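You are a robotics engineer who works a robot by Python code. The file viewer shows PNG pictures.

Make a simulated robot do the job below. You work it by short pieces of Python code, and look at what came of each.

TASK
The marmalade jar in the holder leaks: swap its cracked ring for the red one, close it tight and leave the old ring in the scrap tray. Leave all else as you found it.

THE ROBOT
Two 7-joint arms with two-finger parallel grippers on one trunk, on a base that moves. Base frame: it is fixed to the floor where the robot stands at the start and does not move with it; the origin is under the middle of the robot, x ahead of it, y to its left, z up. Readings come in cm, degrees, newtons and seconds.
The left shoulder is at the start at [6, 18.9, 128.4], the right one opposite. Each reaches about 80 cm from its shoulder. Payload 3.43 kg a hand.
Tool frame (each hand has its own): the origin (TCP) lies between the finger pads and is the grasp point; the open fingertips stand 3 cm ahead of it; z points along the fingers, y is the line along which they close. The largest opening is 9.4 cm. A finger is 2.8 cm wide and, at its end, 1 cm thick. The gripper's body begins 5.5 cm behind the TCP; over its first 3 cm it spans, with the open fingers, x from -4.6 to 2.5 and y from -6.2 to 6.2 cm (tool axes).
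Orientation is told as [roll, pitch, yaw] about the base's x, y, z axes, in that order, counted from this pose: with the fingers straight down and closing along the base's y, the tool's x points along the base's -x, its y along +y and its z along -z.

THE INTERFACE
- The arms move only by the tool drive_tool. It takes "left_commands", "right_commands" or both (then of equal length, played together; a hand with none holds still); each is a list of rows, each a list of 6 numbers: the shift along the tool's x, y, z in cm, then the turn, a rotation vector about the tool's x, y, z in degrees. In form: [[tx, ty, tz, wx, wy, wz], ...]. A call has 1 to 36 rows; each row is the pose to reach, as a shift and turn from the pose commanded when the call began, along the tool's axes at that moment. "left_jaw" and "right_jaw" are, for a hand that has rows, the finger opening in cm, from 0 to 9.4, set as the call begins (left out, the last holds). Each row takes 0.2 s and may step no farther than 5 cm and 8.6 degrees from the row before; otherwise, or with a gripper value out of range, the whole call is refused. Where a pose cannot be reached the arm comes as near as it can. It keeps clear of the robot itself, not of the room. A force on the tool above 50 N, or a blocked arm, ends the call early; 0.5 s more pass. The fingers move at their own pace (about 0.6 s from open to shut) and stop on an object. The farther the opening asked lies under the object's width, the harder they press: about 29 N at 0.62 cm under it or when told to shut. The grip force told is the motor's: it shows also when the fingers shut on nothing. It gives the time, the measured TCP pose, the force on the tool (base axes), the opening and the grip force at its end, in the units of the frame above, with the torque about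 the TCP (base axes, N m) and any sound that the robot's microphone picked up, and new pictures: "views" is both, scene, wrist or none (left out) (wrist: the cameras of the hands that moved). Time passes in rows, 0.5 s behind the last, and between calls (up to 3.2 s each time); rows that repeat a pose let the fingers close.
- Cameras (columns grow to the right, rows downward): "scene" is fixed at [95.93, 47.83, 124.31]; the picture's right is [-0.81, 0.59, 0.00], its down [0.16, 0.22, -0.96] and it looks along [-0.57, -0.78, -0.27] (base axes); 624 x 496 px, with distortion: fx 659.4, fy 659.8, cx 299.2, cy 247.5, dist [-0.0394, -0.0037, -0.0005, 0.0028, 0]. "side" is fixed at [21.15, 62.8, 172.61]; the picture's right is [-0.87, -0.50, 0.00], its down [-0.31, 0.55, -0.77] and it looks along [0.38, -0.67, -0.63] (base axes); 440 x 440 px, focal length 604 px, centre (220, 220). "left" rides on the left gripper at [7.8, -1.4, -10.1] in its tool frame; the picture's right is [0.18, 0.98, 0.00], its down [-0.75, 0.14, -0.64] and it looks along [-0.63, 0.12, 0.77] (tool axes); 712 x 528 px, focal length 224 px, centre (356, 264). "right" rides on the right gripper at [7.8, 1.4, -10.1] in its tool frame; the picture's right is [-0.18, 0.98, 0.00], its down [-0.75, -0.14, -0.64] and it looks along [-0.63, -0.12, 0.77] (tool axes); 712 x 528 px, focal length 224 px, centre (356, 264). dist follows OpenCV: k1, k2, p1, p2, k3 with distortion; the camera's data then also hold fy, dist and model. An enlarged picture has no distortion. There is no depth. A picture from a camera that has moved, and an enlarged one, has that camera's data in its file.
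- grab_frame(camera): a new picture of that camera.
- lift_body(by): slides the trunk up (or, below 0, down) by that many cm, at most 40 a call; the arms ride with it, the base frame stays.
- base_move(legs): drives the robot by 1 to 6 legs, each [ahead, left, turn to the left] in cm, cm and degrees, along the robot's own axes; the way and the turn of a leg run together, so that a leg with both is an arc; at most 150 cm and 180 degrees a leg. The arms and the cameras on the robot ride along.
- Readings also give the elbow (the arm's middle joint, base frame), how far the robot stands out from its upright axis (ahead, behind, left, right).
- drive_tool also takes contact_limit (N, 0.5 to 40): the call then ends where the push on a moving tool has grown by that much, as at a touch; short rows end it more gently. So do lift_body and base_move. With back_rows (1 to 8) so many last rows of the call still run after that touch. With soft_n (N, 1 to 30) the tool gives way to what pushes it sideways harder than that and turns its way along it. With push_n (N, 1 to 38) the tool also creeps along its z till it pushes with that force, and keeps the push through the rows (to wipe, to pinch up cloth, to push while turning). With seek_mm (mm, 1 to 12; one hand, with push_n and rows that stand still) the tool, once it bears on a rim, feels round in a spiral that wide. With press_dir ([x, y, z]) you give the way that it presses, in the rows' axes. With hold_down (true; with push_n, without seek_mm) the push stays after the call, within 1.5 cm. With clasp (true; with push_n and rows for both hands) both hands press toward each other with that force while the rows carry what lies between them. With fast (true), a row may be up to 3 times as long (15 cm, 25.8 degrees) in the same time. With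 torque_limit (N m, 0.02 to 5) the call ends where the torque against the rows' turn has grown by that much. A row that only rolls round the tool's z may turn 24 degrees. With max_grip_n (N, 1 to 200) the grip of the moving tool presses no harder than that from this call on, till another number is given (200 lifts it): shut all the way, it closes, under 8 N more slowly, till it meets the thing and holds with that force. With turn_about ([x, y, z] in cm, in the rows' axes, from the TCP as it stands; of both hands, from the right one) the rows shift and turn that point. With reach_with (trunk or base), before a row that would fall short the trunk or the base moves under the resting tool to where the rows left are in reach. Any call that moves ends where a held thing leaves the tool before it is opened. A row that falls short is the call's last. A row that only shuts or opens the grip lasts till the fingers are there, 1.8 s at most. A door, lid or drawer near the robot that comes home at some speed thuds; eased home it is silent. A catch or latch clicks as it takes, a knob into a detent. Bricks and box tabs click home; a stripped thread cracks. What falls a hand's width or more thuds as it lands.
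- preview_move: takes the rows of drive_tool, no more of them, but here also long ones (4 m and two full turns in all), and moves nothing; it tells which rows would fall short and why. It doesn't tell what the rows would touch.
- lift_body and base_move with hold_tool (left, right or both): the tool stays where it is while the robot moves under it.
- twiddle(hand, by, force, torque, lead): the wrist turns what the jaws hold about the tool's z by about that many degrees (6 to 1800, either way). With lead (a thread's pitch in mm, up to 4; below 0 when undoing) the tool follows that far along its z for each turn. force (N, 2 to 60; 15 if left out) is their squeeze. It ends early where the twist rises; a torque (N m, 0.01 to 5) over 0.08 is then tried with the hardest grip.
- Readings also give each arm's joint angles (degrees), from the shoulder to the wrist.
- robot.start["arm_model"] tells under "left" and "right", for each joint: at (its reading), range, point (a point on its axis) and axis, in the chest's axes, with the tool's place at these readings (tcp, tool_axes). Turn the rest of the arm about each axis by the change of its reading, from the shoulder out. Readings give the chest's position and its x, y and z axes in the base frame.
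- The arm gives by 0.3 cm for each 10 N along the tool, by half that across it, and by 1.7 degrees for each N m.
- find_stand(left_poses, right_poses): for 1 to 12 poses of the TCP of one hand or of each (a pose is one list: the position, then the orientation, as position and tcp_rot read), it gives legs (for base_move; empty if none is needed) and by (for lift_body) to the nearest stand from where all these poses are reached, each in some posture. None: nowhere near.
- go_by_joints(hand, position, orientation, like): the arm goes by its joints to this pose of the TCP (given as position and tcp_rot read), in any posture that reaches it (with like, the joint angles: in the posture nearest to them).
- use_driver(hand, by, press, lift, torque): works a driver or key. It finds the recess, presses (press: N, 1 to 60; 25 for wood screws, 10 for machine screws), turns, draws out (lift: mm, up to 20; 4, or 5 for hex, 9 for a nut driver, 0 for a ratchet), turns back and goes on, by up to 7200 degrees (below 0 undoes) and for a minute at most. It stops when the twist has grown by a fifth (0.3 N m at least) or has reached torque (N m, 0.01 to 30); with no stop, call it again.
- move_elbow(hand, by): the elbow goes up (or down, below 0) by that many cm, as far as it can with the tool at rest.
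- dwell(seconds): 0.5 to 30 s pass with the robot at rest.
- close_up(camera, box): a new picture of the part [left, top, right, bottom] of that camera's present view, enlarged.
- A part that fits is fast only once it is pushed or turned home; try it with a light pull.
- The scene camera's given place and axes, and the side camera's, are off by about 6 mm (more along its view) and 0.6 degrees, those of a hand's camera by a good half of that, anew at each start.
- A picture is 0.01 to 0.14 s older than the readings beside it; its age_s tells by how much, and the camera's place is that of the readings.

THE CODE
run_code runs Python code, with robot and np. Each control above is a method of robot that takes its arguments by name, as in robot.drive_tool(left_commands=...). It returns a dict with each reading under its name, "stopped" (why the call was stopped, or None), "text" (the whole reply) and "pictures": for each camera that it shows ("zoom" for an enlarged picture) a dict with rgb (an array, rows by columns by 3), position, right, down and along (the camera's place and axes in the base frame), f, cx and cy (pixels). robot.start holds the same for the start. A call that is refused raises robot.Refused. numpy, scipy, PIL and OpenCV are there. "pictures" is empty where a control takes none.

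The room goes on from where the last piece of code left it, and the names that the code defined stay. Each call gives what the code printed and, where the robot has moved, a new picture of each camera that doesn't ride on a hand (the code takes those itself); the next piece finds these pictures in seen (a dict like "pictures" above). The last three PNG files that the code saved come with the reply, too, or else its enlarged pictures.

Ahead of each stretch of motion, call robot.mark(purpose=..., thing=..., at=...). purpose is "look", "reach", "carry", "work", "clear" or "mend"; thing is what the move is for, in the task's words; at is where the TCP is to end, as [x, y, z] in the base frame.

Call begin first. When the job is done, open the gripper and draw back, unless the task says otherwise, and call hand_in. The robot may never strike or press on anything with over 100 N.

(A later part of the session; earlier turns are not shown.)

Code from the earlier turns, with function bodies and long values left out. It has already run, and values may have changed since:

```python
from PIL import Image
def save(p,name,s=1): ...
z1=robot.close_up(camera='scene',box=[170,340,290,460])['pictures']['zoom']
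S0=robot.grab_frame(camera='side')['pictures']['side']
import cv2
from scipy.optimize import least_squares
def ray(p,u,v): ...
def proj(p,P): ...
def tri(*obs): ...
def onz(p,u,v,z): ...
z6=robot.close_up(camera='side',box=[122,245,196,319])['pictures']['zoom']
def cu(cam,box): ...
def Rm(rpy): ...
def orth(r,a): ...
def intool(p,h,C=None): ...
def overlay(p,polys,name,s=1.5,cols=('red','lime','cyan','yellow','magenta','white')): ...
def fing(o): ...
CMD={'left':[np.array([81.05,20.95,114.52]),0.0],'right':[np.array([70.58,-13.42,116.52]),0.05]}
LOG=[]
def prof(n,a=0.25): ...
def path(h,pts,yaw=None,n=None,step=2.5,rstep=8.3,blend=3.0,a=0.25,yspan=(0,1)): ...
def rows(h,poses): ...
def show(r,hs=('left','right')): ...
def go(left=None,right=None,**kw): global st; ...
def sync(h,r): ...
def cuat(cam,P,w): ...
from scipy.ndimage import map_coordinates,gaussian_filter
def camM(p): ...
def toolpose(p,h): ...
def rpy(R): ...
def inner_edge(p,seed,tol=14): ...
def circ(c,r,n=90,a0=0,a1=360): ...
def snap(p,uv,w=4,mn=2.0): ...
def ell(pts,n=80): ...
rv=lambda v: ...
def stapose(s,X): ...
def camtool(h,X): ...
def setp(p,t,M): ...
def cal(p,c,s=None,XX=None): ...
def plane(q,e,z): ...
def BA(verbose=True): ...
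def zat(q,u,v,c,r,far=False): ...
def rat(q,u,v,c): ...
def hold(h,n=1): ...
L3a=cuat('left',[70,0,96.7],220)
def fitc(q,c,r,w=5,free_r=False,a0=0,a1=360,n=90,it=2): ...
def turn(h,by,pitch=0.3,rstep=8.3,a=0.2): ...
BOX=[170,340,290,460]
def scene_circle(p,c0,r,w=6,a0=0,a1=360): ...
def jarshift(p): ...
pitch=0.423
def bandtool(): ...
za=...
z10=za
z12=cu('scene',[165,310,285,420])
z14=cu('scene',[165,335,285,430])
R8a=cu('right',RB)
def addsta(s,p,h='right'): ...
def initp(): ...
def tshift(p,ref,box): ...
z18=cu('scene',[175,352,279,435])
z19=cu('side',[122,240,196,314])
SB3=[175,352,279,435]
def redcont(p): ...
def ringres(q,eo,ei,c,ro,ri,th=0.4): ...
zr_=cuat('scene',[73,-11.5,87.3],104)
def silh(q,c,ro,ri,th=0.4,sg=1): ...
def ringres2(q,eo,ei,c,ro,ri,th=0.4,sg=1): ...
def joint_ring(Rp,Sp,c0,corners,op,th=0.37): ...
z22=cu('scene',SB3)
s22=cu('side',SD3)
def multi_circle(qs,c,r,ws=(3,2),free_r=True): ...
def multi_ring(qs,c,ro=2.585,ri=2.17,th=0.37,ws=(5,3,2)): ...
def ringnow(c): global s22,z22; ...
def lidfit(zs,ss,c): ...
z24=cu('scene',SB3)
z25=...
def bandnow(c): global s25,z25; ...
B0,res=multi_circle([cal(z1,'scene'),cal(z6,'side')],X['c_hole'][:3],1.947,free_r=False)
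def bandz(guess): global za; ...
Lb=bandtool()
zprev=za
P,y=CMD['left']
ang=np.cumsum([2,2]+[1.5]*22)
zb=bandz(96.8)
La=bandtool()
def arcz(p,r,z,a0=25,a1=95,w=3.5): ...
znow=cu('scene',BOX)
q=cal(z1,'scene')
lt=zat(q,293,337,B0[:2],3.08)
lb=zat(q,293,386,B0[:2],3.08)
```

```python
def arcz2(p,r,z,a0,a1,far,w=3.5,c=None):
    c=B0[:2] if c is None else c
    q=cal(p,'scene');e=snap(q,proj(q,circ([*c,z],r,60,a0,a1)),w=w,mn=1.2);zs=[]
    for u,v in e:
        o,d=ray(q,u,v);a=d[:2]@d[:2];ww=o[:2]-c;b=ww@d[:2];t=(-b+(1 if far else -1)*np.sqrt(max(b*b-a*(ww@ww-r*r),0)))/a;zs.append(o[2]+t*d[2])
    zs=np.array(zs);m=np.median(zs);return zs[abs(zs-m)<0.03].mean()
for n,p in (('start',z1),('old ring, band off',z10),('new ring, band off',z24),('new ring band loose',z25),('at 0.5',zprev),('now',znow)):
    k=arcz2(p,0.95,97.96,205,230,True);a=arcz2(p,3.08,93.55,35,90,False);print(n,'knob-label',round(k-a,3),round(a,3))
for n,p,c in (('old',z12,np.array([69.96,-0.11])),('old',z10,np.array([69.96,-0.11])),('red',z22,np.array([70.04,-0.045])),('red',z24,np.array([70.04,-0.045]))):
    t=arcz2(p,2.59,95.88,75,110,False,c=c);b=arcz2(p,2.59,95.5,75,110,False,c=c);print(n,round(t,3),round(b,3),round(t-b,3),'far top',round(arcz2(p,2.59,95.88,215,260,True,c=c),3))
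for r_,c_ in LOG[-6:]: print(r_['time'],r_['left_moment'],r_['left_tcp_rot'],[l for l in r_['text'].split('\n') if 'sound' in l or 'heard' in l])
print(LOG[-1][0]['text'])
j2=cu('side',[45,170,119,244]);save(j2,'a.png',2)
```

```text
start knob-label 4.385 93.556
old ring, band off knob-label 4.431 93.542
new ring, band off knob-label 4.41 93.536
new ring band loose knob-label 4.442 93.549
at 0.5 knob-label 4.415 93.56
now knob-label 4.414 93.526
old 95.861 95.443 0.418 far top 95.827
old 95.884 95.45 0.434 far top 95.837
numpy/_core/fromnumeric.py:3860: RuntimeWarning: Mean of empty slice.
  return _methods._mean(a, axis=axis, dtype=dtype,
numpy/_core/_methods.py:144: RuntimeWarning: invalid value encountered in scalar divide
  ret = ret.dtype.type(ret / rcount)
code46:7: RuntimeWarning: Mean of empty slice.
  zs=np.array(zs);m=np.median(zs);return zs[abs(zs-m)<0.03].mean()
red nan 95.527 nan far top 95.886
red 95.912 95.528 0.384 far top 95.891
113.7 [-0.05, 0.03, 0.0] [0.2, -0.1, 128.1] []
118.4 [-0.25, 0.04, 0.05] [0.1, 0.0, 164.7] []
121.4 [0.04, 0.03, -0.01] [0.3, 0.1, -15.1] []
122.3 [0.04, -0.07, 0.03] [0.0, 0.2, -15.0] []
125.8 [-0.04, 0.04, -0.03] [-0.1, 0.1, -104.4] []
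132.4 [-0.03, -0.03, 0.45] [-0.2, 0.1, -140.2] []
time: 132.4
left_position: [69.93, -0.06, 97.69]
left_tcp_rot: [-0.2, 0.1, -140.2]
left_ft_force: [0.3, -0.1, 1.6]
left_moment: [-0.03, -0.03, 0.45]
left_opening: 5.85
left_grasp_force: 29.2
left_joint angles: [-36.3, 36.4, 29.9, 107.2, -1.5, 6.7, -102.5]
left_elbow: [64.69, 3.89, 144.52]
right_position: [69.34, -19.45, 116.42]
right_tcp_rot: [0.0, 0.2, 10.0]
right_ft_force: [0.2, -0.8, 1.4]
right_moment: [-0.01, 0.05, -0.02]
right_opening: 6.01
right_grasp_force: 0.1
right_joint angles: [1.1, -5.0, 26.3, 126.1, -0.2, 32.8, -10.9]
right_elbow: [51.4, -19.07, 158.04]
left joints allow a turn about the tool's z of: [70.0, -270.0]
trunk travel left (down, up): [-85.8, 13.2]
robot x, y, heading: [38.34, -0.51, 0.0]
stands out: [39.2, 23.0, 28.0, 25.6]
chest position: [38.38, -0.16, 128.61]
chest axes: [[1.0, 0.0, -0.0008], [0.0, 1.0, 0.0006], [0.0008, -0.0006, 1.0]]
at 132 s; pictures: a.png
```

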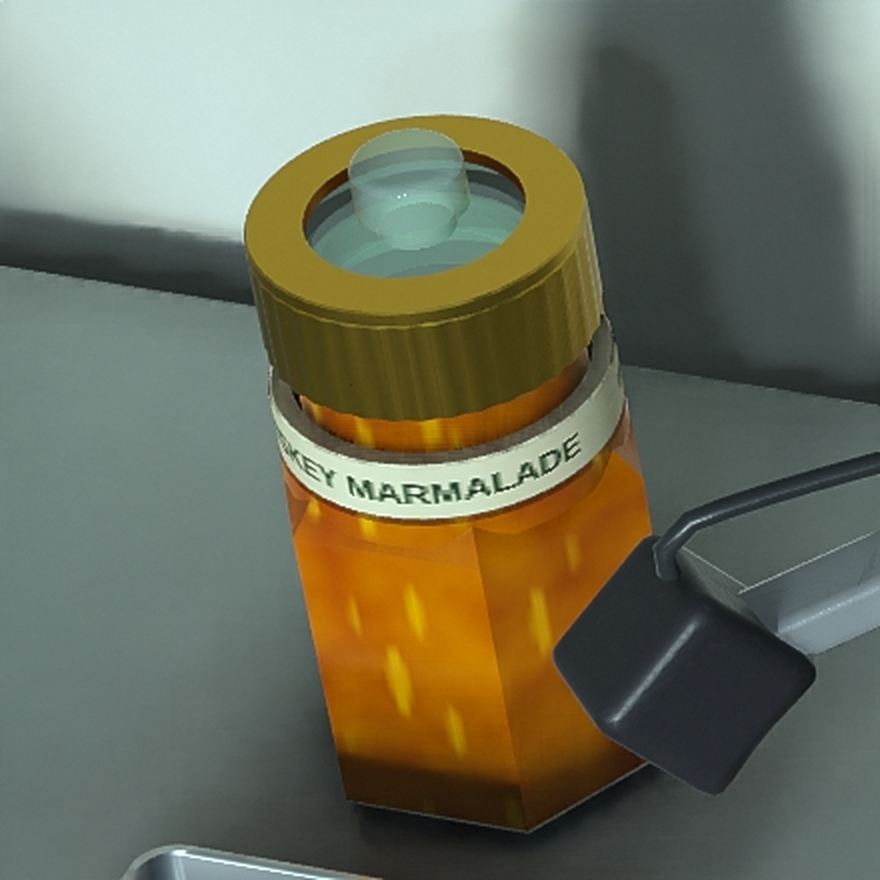

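```python
def ring_free(qs,c):
    x=np.r_[c,2.59,2.16,0.38]
    for w in (6,3,2):
        E=[[snap(q,u,w=w) for u in silh(q,x[:3],x[3],x[4],x[5])] for q in qs]
        s=least_squares(lambda x:np.concatenate([ringres2(q,*e,x[:3],x[3],x[4],x[5]) for q,e in zip(qs,E)]),x,loss='cauchy',f_scale=.015);x=s.x
    return x,np.median(abs(s.fun)).round(4)
print('old (in air)',ring_free([cal(z18,'scene'),cal(z19,'side')],[70.0,0.0,97.9]))
print('red (on jar)',ring_free([cal(z22,'scene'),cal(s22,'side')],[70.04,-0.04,95.9]))
print('red (on rack)',ring_free([cal(zr_,'scene'),cal(z6,'side')],[73.65,-11.93,86.59]))
print('old (on jar)',ring_free([cal(z14,'scene'),cal(R8a,'right','r8')],[69.96,-0.11,95.87]))
Image.fromarray(np.vstack([z18['rgb'][0:190,200:500],z22['rgb'][110:300,200:500]])).resize((900,1140),Image.LANCZOS).save('a.png')
```

```text
old (in air) (array([70.043,  0.034, 97.89 ,  2.613,  2.184,  0.389]), np.float64(0.0113))
red (on jar) (array([70.035, -0.042, 95.898,  2.568,  2.157,  0.388]), np.float64(0.0101))
red (on rack) (array([ 73.628, -11.948,  86.563,   2.571,   2.139,   0.386]), np.float64(0.0085))
old (on jar) (array([69.955, -0.082, 95.831,  2.602,  2.154,  0.325]), np.float64(0.0069))
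at 132 s; pictures: a.png
```

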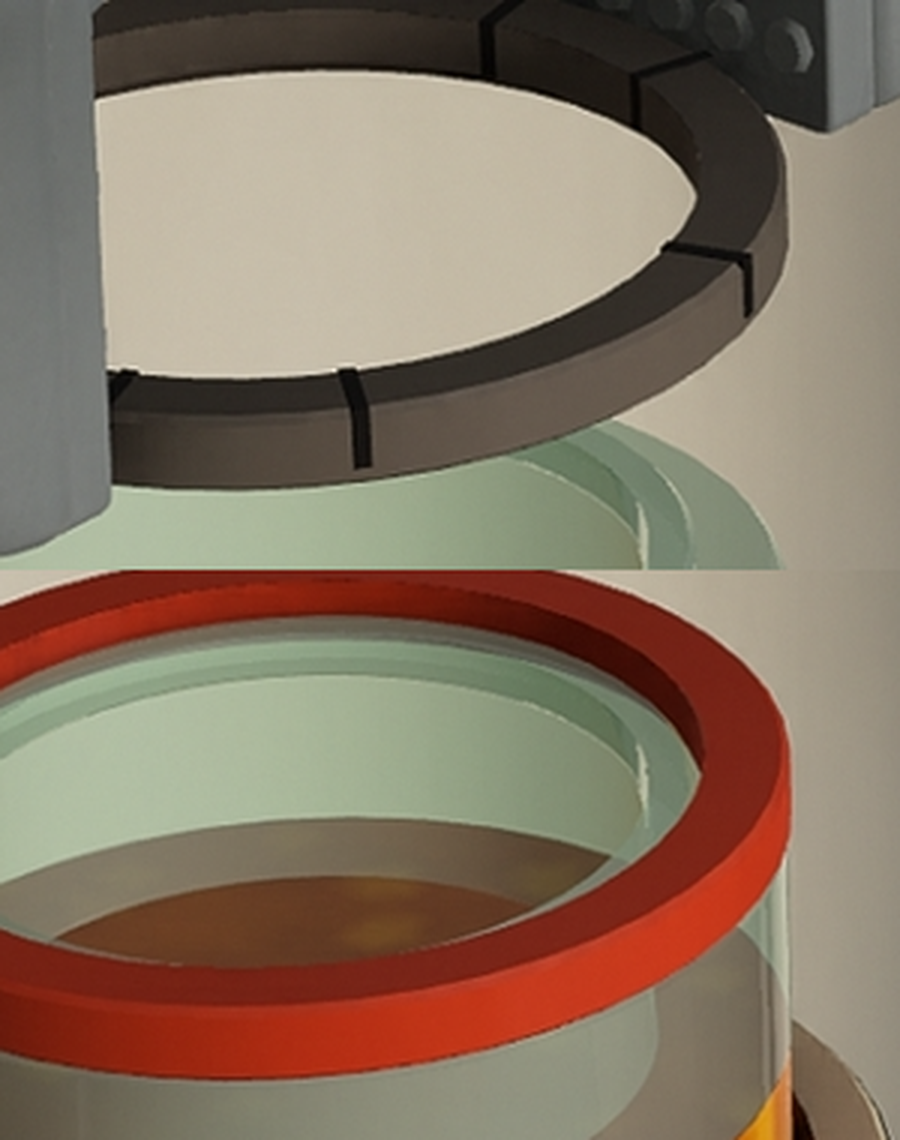

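```python
def unwrap(q,c,r,zs,angs):
    im=cv2.cvtColor(q['rgb'],cv2.COLOR_RGB2GRAY).astype(float);out=[]
    for z in zs:
        a=np.radians(angs);uv=proj(q,np.c_[c[0]+r*np.cos(a),c[1]+r*np.sin(a),np.full(len(a),z)])
        out.append(map_coordinates(im,[uv[:,1]-.5,uv[:,0]-.5],order=3))
    return np.array(out)
def norm(a): a=a-a.min();return (255*a/a.max()).astype(np.uint8)
angs=np.arange(-40,40,0.08);T_=[]
for n,p in (('L3a',L3a),('Lb',Lb),('La',La)):
    q=cal(p,'left','tool');c,_,res,e=fitc(q,[-0.05,0,0.85],1.952,w=7,a0=-85,a1=85,it=3);print(n,c,res)
    T_.append(norm(unwrap(q,c,3.0,c[2]+np.arange(-0.1,2.9,0.015),angs)))
Image.fromarray(np.vstack(T_)).save('a.png')
angs2=np.arange(20,100,0.08);T_=[]
for n,p in (('start',z1),('0.5',zprev),('now',znow)):
    c,_=scene_circle(p,[*B0[:2],96.81],1.947,w=4);q=cal(p,'scene')
    u=unwrap(q,c,3.0,c[2]-np.arange(0,2.7,0.012),angs2);T_.append(norm(u-gaussian_filter(u,(0,60))))
Image.fromarray(np.vstack(T_)).save('b.png')
```

```text
L3a [ 0.013 -0.011  0.993] 0.002420433050615678
Lb [-0.106 -0.007  0.89 ] 0.00042368957900085213
La [-0.043 -0.012  0.818] 0.0009835606865591373
at 132 s; pictures: a.png, b.png
```

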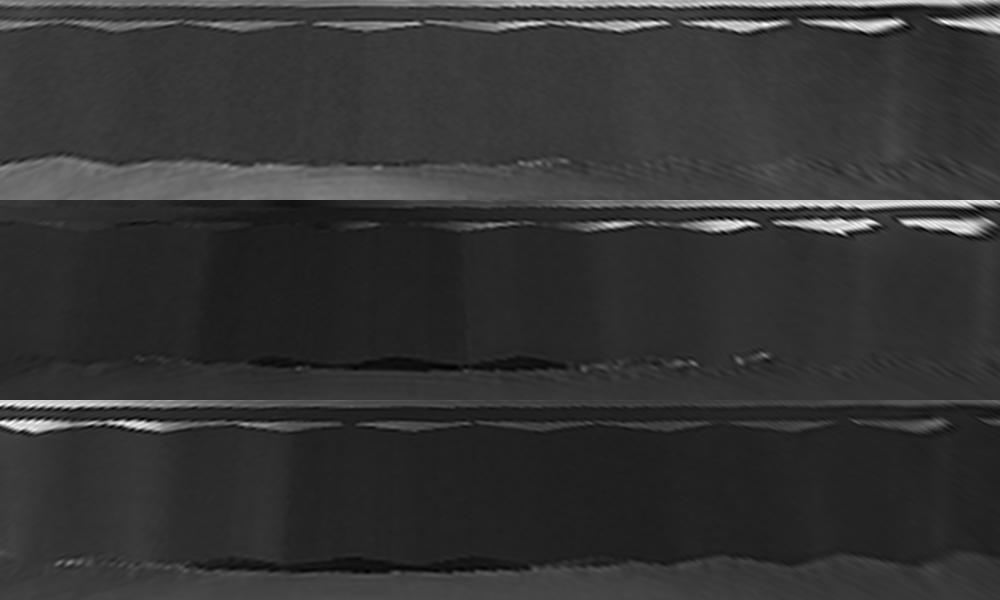

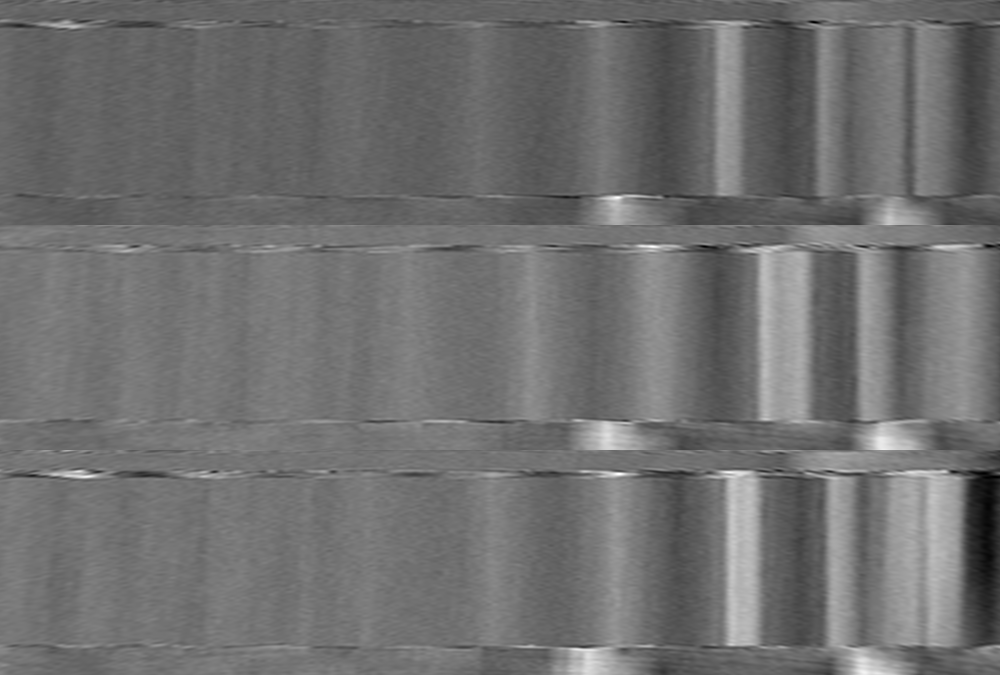

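```python
r=robot.dwell(seconds=0.5);show(r,['left'])
zn=cu('scene',[170,330,290,440]);zn3=cu('scene',SB3)
def subshift(a,b,box):
    l,t,r_,bb=box;g=lambda p:cv2.GaussianBlur(cv2.cvtColor(p['rgb'],cv2.COLOR_RGB2GRAY).astype(np.float32),(0,0),0.8)
    A=cv2.resize(g(a)[t:bb,l:r_],None,fx=8,fy=8,interpolation=cv2.INTER_CUBIC);B=cv2.resize(g(b)[t-6:bb+6,l-12:r_+12],None,fx=8,fy=8,interpolation=cv2.INTER_CUBIC)
    m=cv2.matchTemplate(B,A,cv2.TM_CCOEFF_NORMED);_,s,_,o=cv2.minMaxLoc(m);return o[0]/8-12,o[1]/8-6,round(s,2)
print('knob top edge',subshift(z24,zn3,(312,25,362,60)),'label',subshift(z24,zn3,(210,400,400,490)))
Image.fromarray(np.hstack([z25['rgb'][100:480,130:450],zn['rgb'][100:480,130:450]])).resize((1600,950),Image.LANCZOS).save('a.png')
```

```text
t 132.9 stopped: None
left [69.93, -0.06, 97.69] [-0.2, 0.1, -140.5] F [-0.6, -0.1, 2.7] M [0.03, 0.03, 0.4] open 5.85 grip 29.1 J [-36.3, 36.4, 29.9, 107.2, -1.5, 6.7, -102.7] cmd [69.99  0.19 97.68] -141.4
  > left_mean force: [-0.44, 0.36, 1.98]
  > right_mean force: [-0.01, -0.1, -0.13]
knob top edge (12.0, -6.0, -0.54) label (-1.125, 0.625, 0.72)
at 133 s; pictures: scene, side, a.png
```

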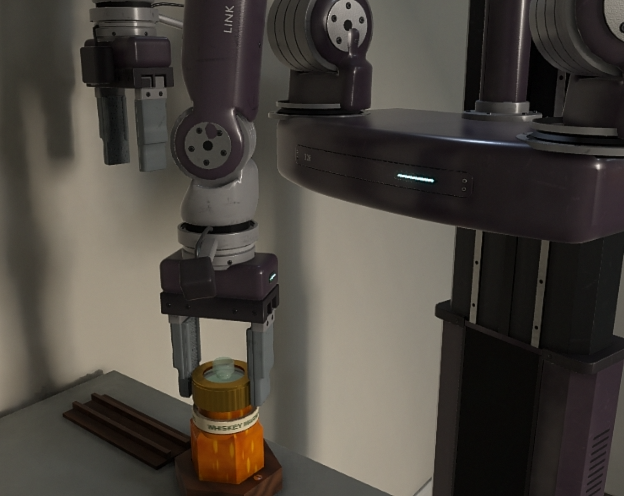

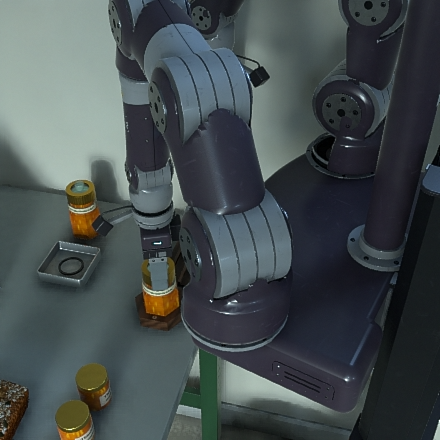

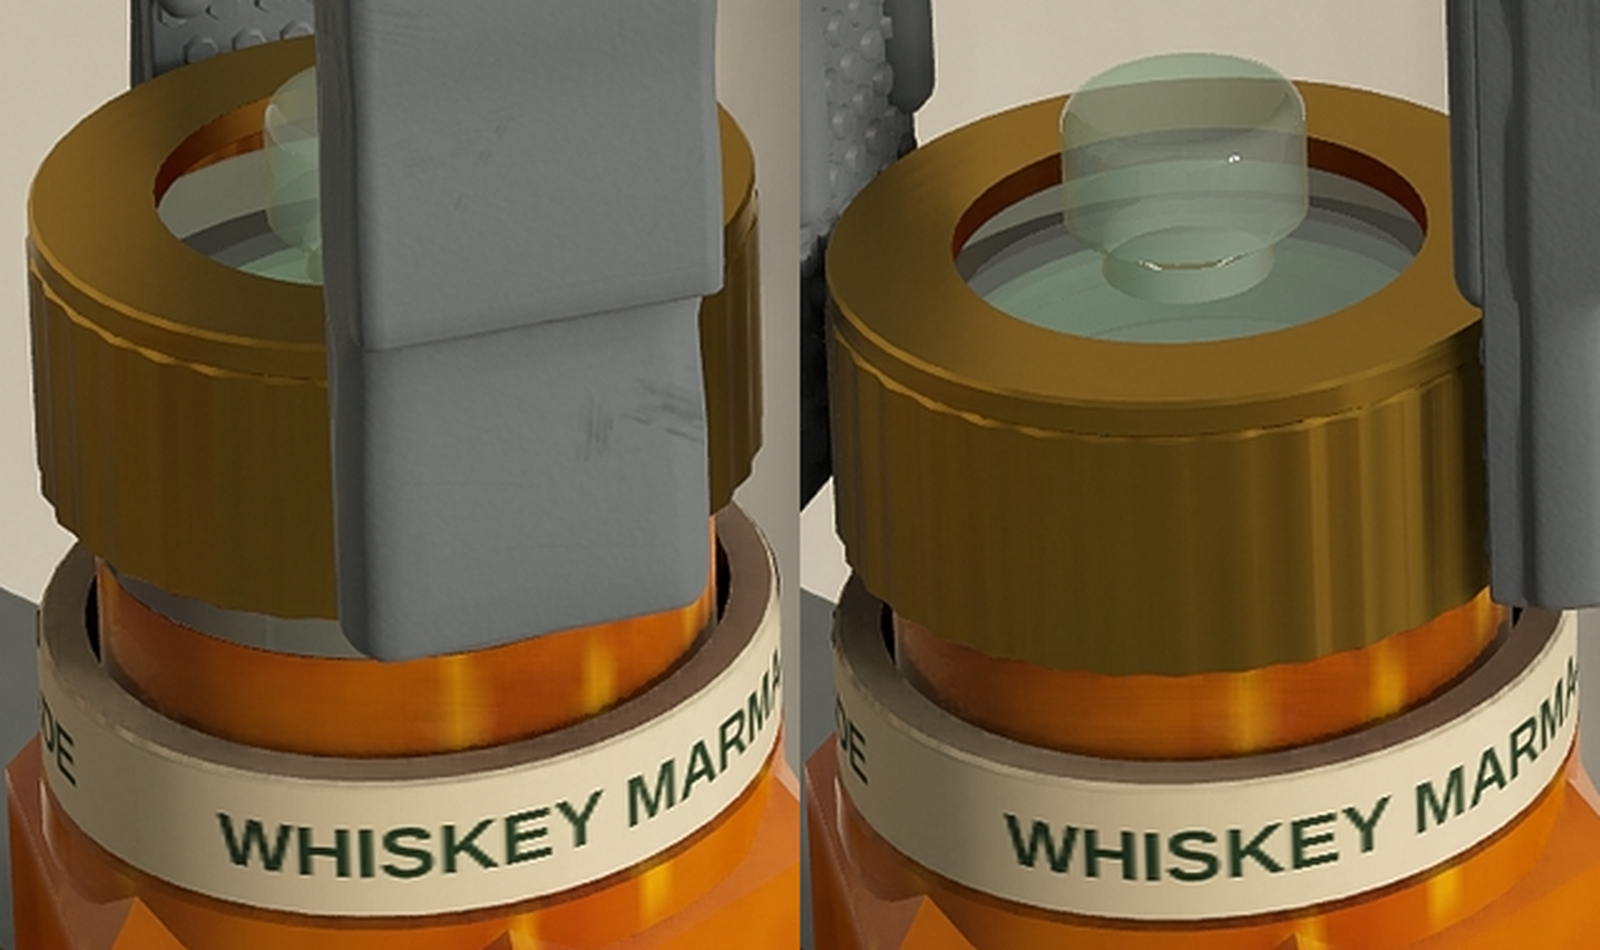

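```python
zA=cu('scene',BOX);LA=cu('left',[242,165,462,328])
P,y=CMD['left']
robot.mark(purpose='work',thing="the marmalade jar's screw band",at=[70.05,0.02,97.6])
r=go(left=[(P-[0,0,pitch*a/360],y-a) for a in (5,10,15)],torque_limit=0.65)
zB=cu('scene',BOX);LB=cu('left',[242,165,462,328])
def knurl(ps,ls):
    T_=[]
    for p in ps:
        c,_=scene_circle(p,[*B0[:2],96.81],1.947,w=4);q=cal(p,'scene')
        u=unwrap(q,c,3.0,c[2]-np.arange(0,2.7,0.018),angs2);T_.append(norm(u-gaussian_filter(u,(0,60))))
        h=arcz(p,1.947,96.8);print('band-label',round(h-arcz(p,3.08,lt),3),round(h-arcz(p,3.08,lb),3))
    for p in ls:
        q=cal(p,'left','tool');c,_,res,e=fitc(q,[-0.05,0,0.85],1.952,w=7,a0=-85,a1=85,it=3);print(c)
        T_.append(norm(unwrap(q,c,3.0,c[2]+np.arange(-0.1,1.2,0.012),angs)))
    Image.fromarray(np.vstack(T_)).save('a.png')
knurl([zA,zB],[LA,LB]);save(zB,'b.png',1.5);save(LB,'c.png',1.5)
```

```text
t 133.8 stopped: None
left [69.89, -0.08, 97.67] [-0.1, 0.3, -154.9] F [-0.1, -2.3, 0.2] M [-0.06, -0.03, 0.66] open 5.88 grip 29.0 J [-36.4, 36.4, 29.6, 107.7, -1.4, 6.1, -117.2] cmd [69.99  0.19 97.66] -156.4
  > left joints allow a turn about the tool's z of: [50.0, -290.0]
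band-label 3.271 4.483
band-label 3.271 4.483
[-0.049 -0.012  0.826]
[-0.    -0.005  0.784]
at 134 s; pictures: scene, side, a.png, b.png, c.png
```

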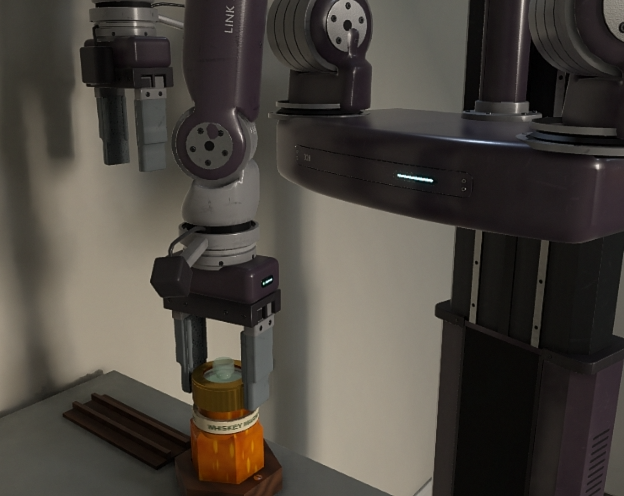

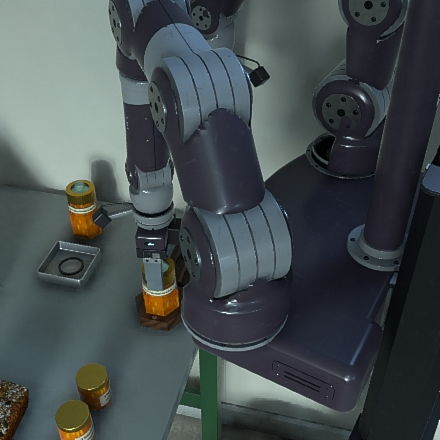

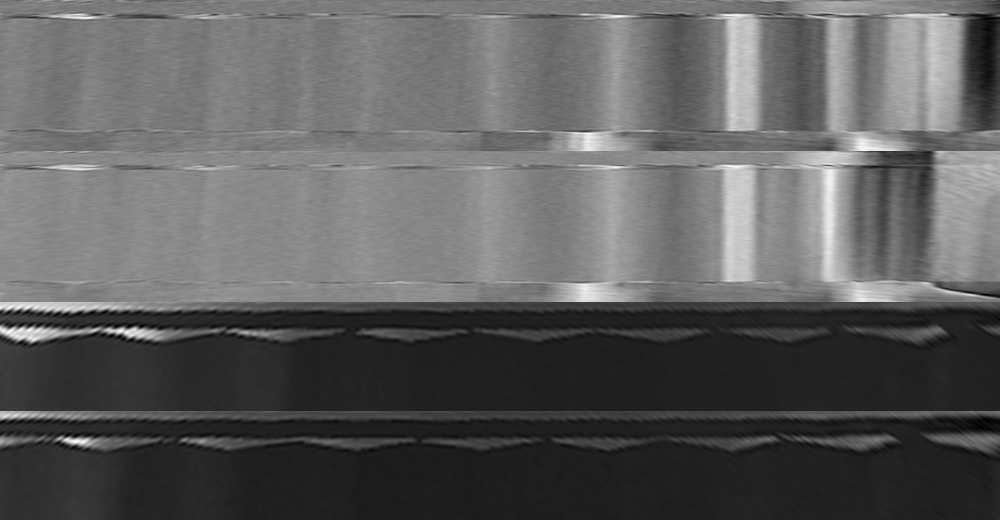

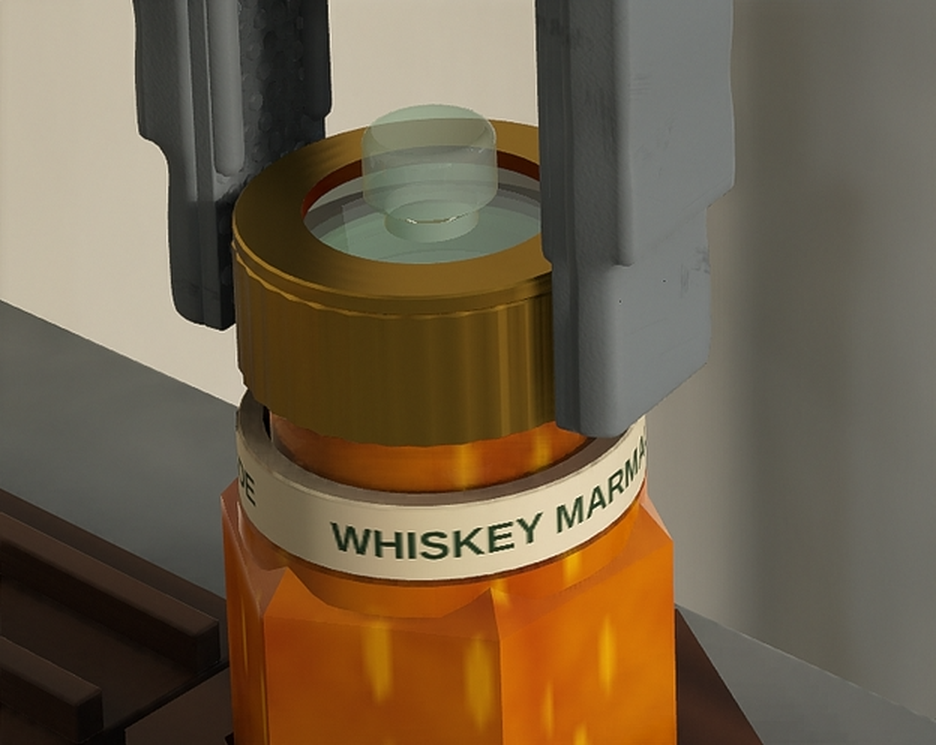

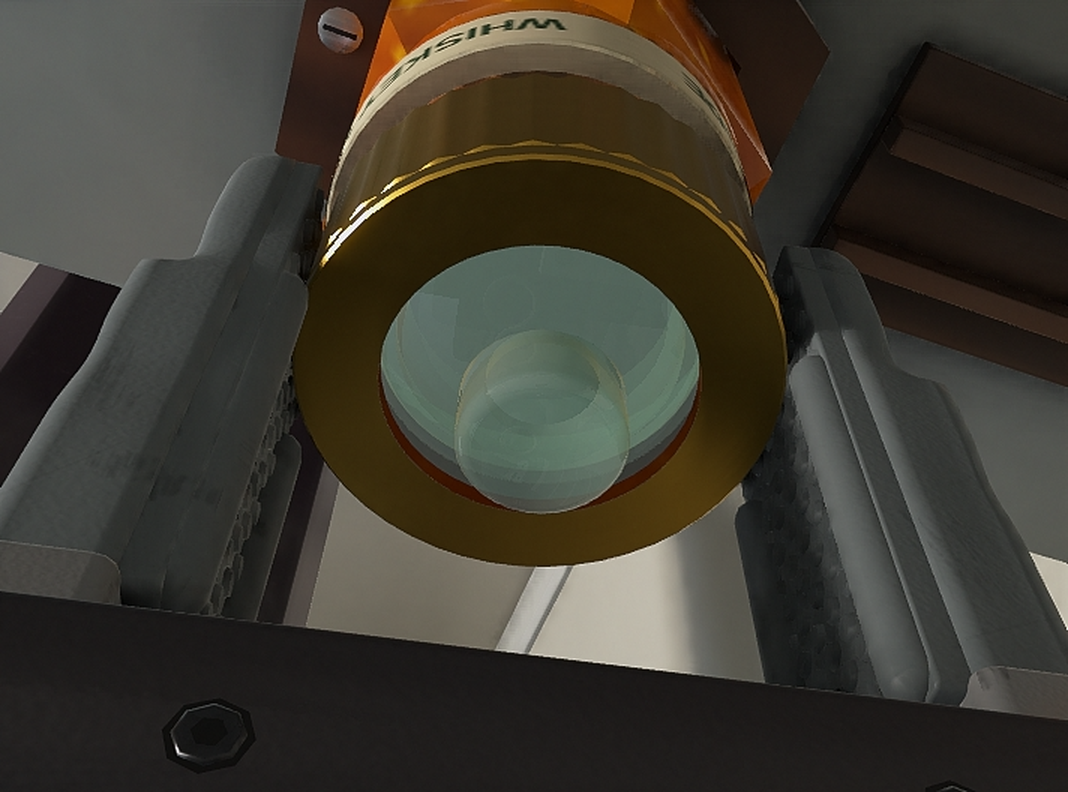

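```python
P,y=CMD['left'];T=[71,13,113]
robot.mark(purpose='clear',thing="the marmalade jar",at=T)
go(left=hold('left',2)+path('left',[[P[0],P[1],106],T],step=2.6,blend=3),left_jaw=8.5)
zf=cu('scene',BOX);h=arcz(zf,1.947,96.8);print('band-label',round(h-arcz(zf,3.08,lt),3),jarshift(zf))
sf=cu('side',[15,165,205,355]);zf2=cu('scene',[50,340,300,496])
save(zf2,'a.png',1.5);save(sf,'b.png',2)
Sf=robot.grab_frame(camera='side')['pictures']['side']
Image.fromarray(np.hstack([S0['rgb'][160:,:200],Sf['rgb'][160:,:200]])).resize((1200,840),Image.LANCZOS).save('c.png')
```

```text
t 137.1 stopped: None
left [70.88, 12.78, 112.96] [0.0, 0.0, -156.0] F [-0.6, -0.4, 0.1] M [-0.04, 0.03, -0.02] open 8.47 grip 0.1 J [-13.0, 7.3, 21.3, 126.6, 0.0, 24.7, -143.1] cmd [ 71.  13. 113.] -156.4
  > left joints allow a turn about the tool's z of: [30.0, -310.0]
band-label 3.271 jar label: right -0.13 up -0.05 (match 0.87)
at 137 s; pictures: scene, side, a.png, b.png, c.png
```

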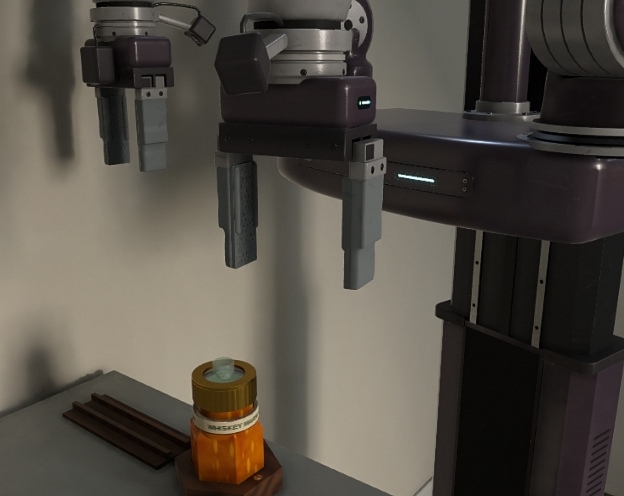

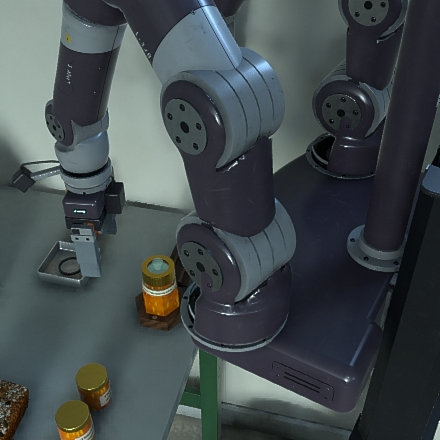

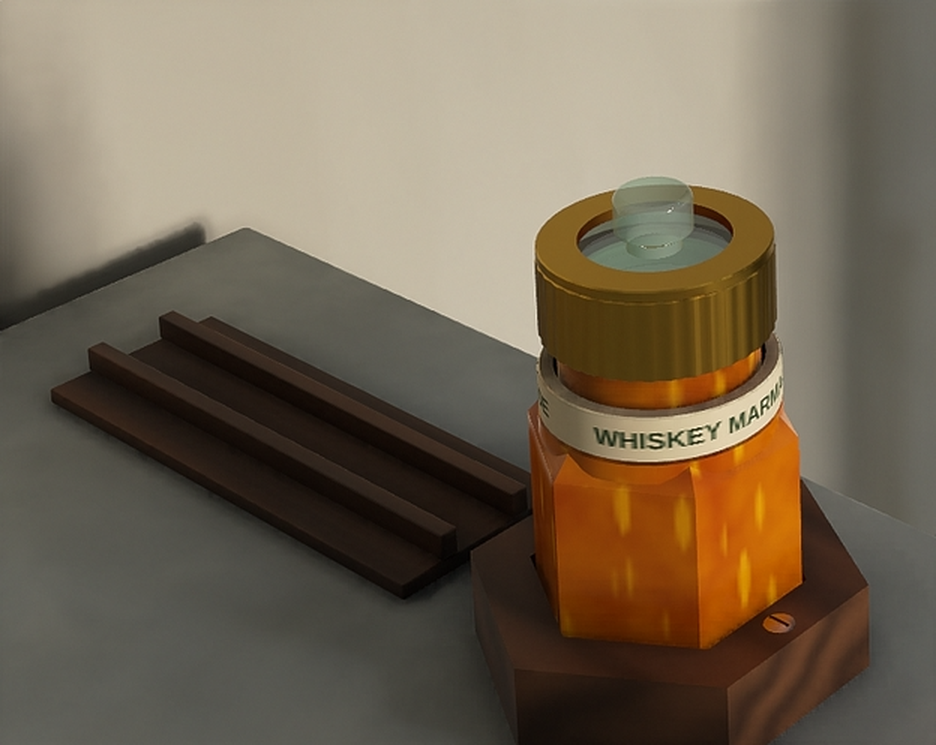

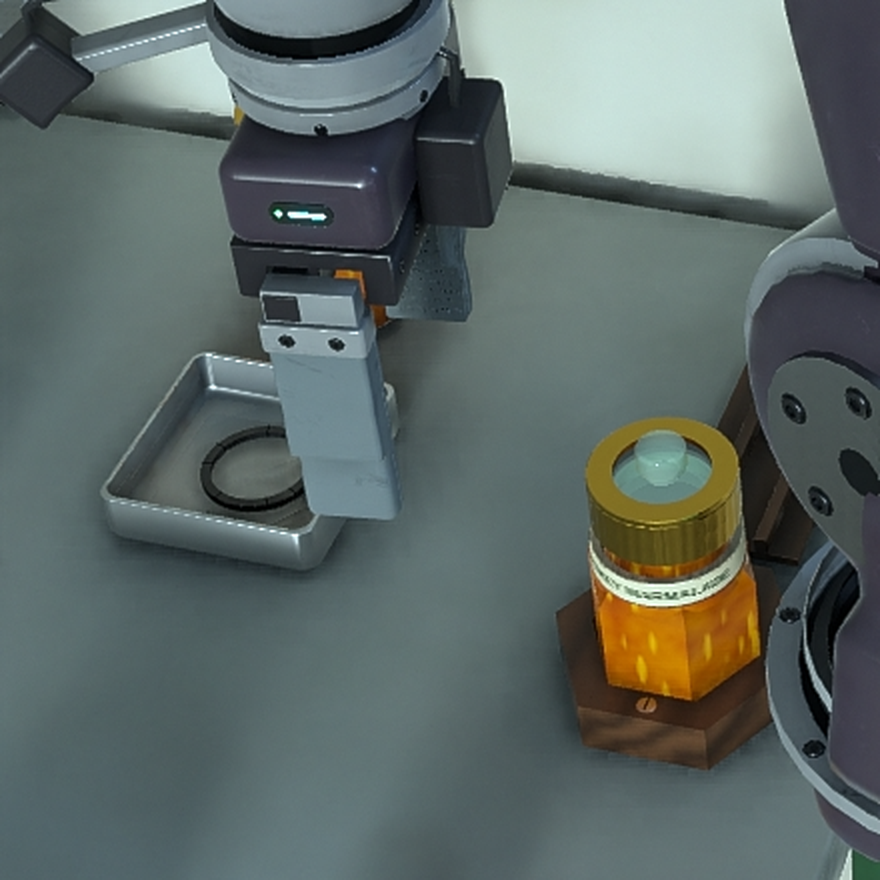

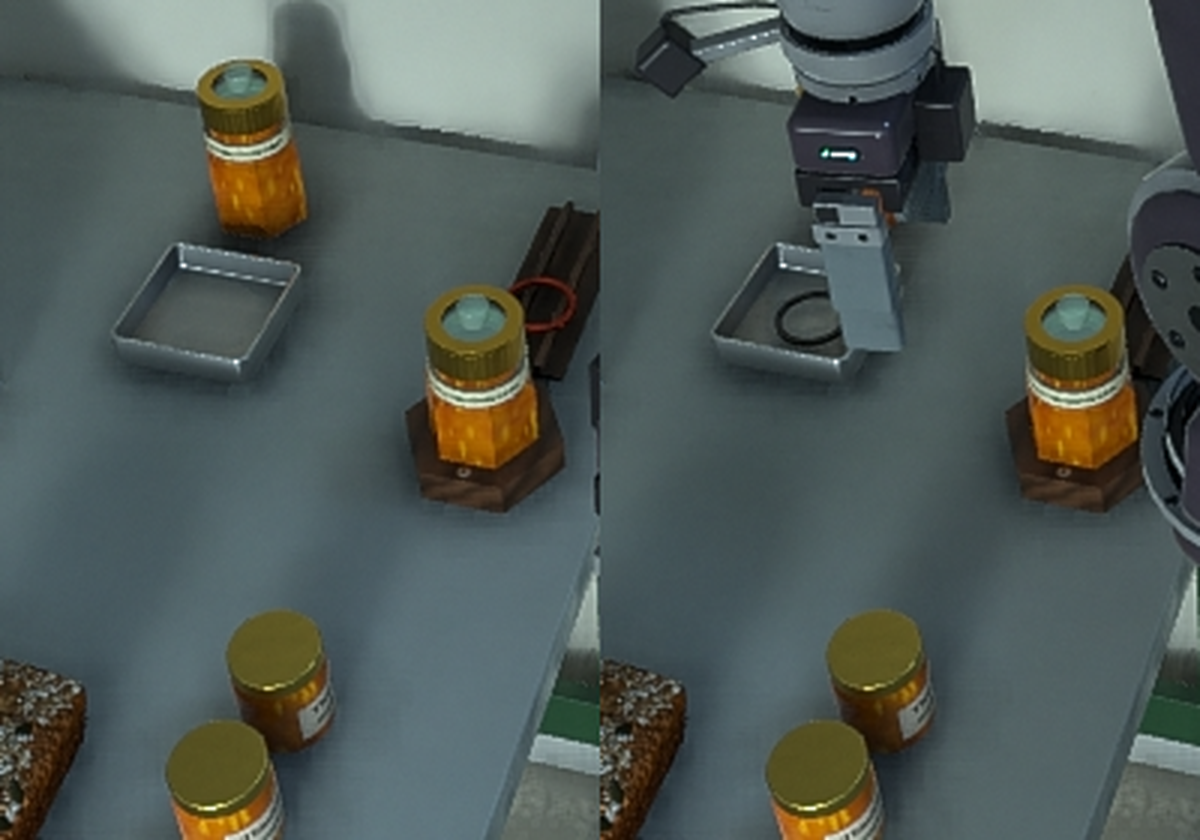

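Request:
hand_in()

```text
Handed in.
```

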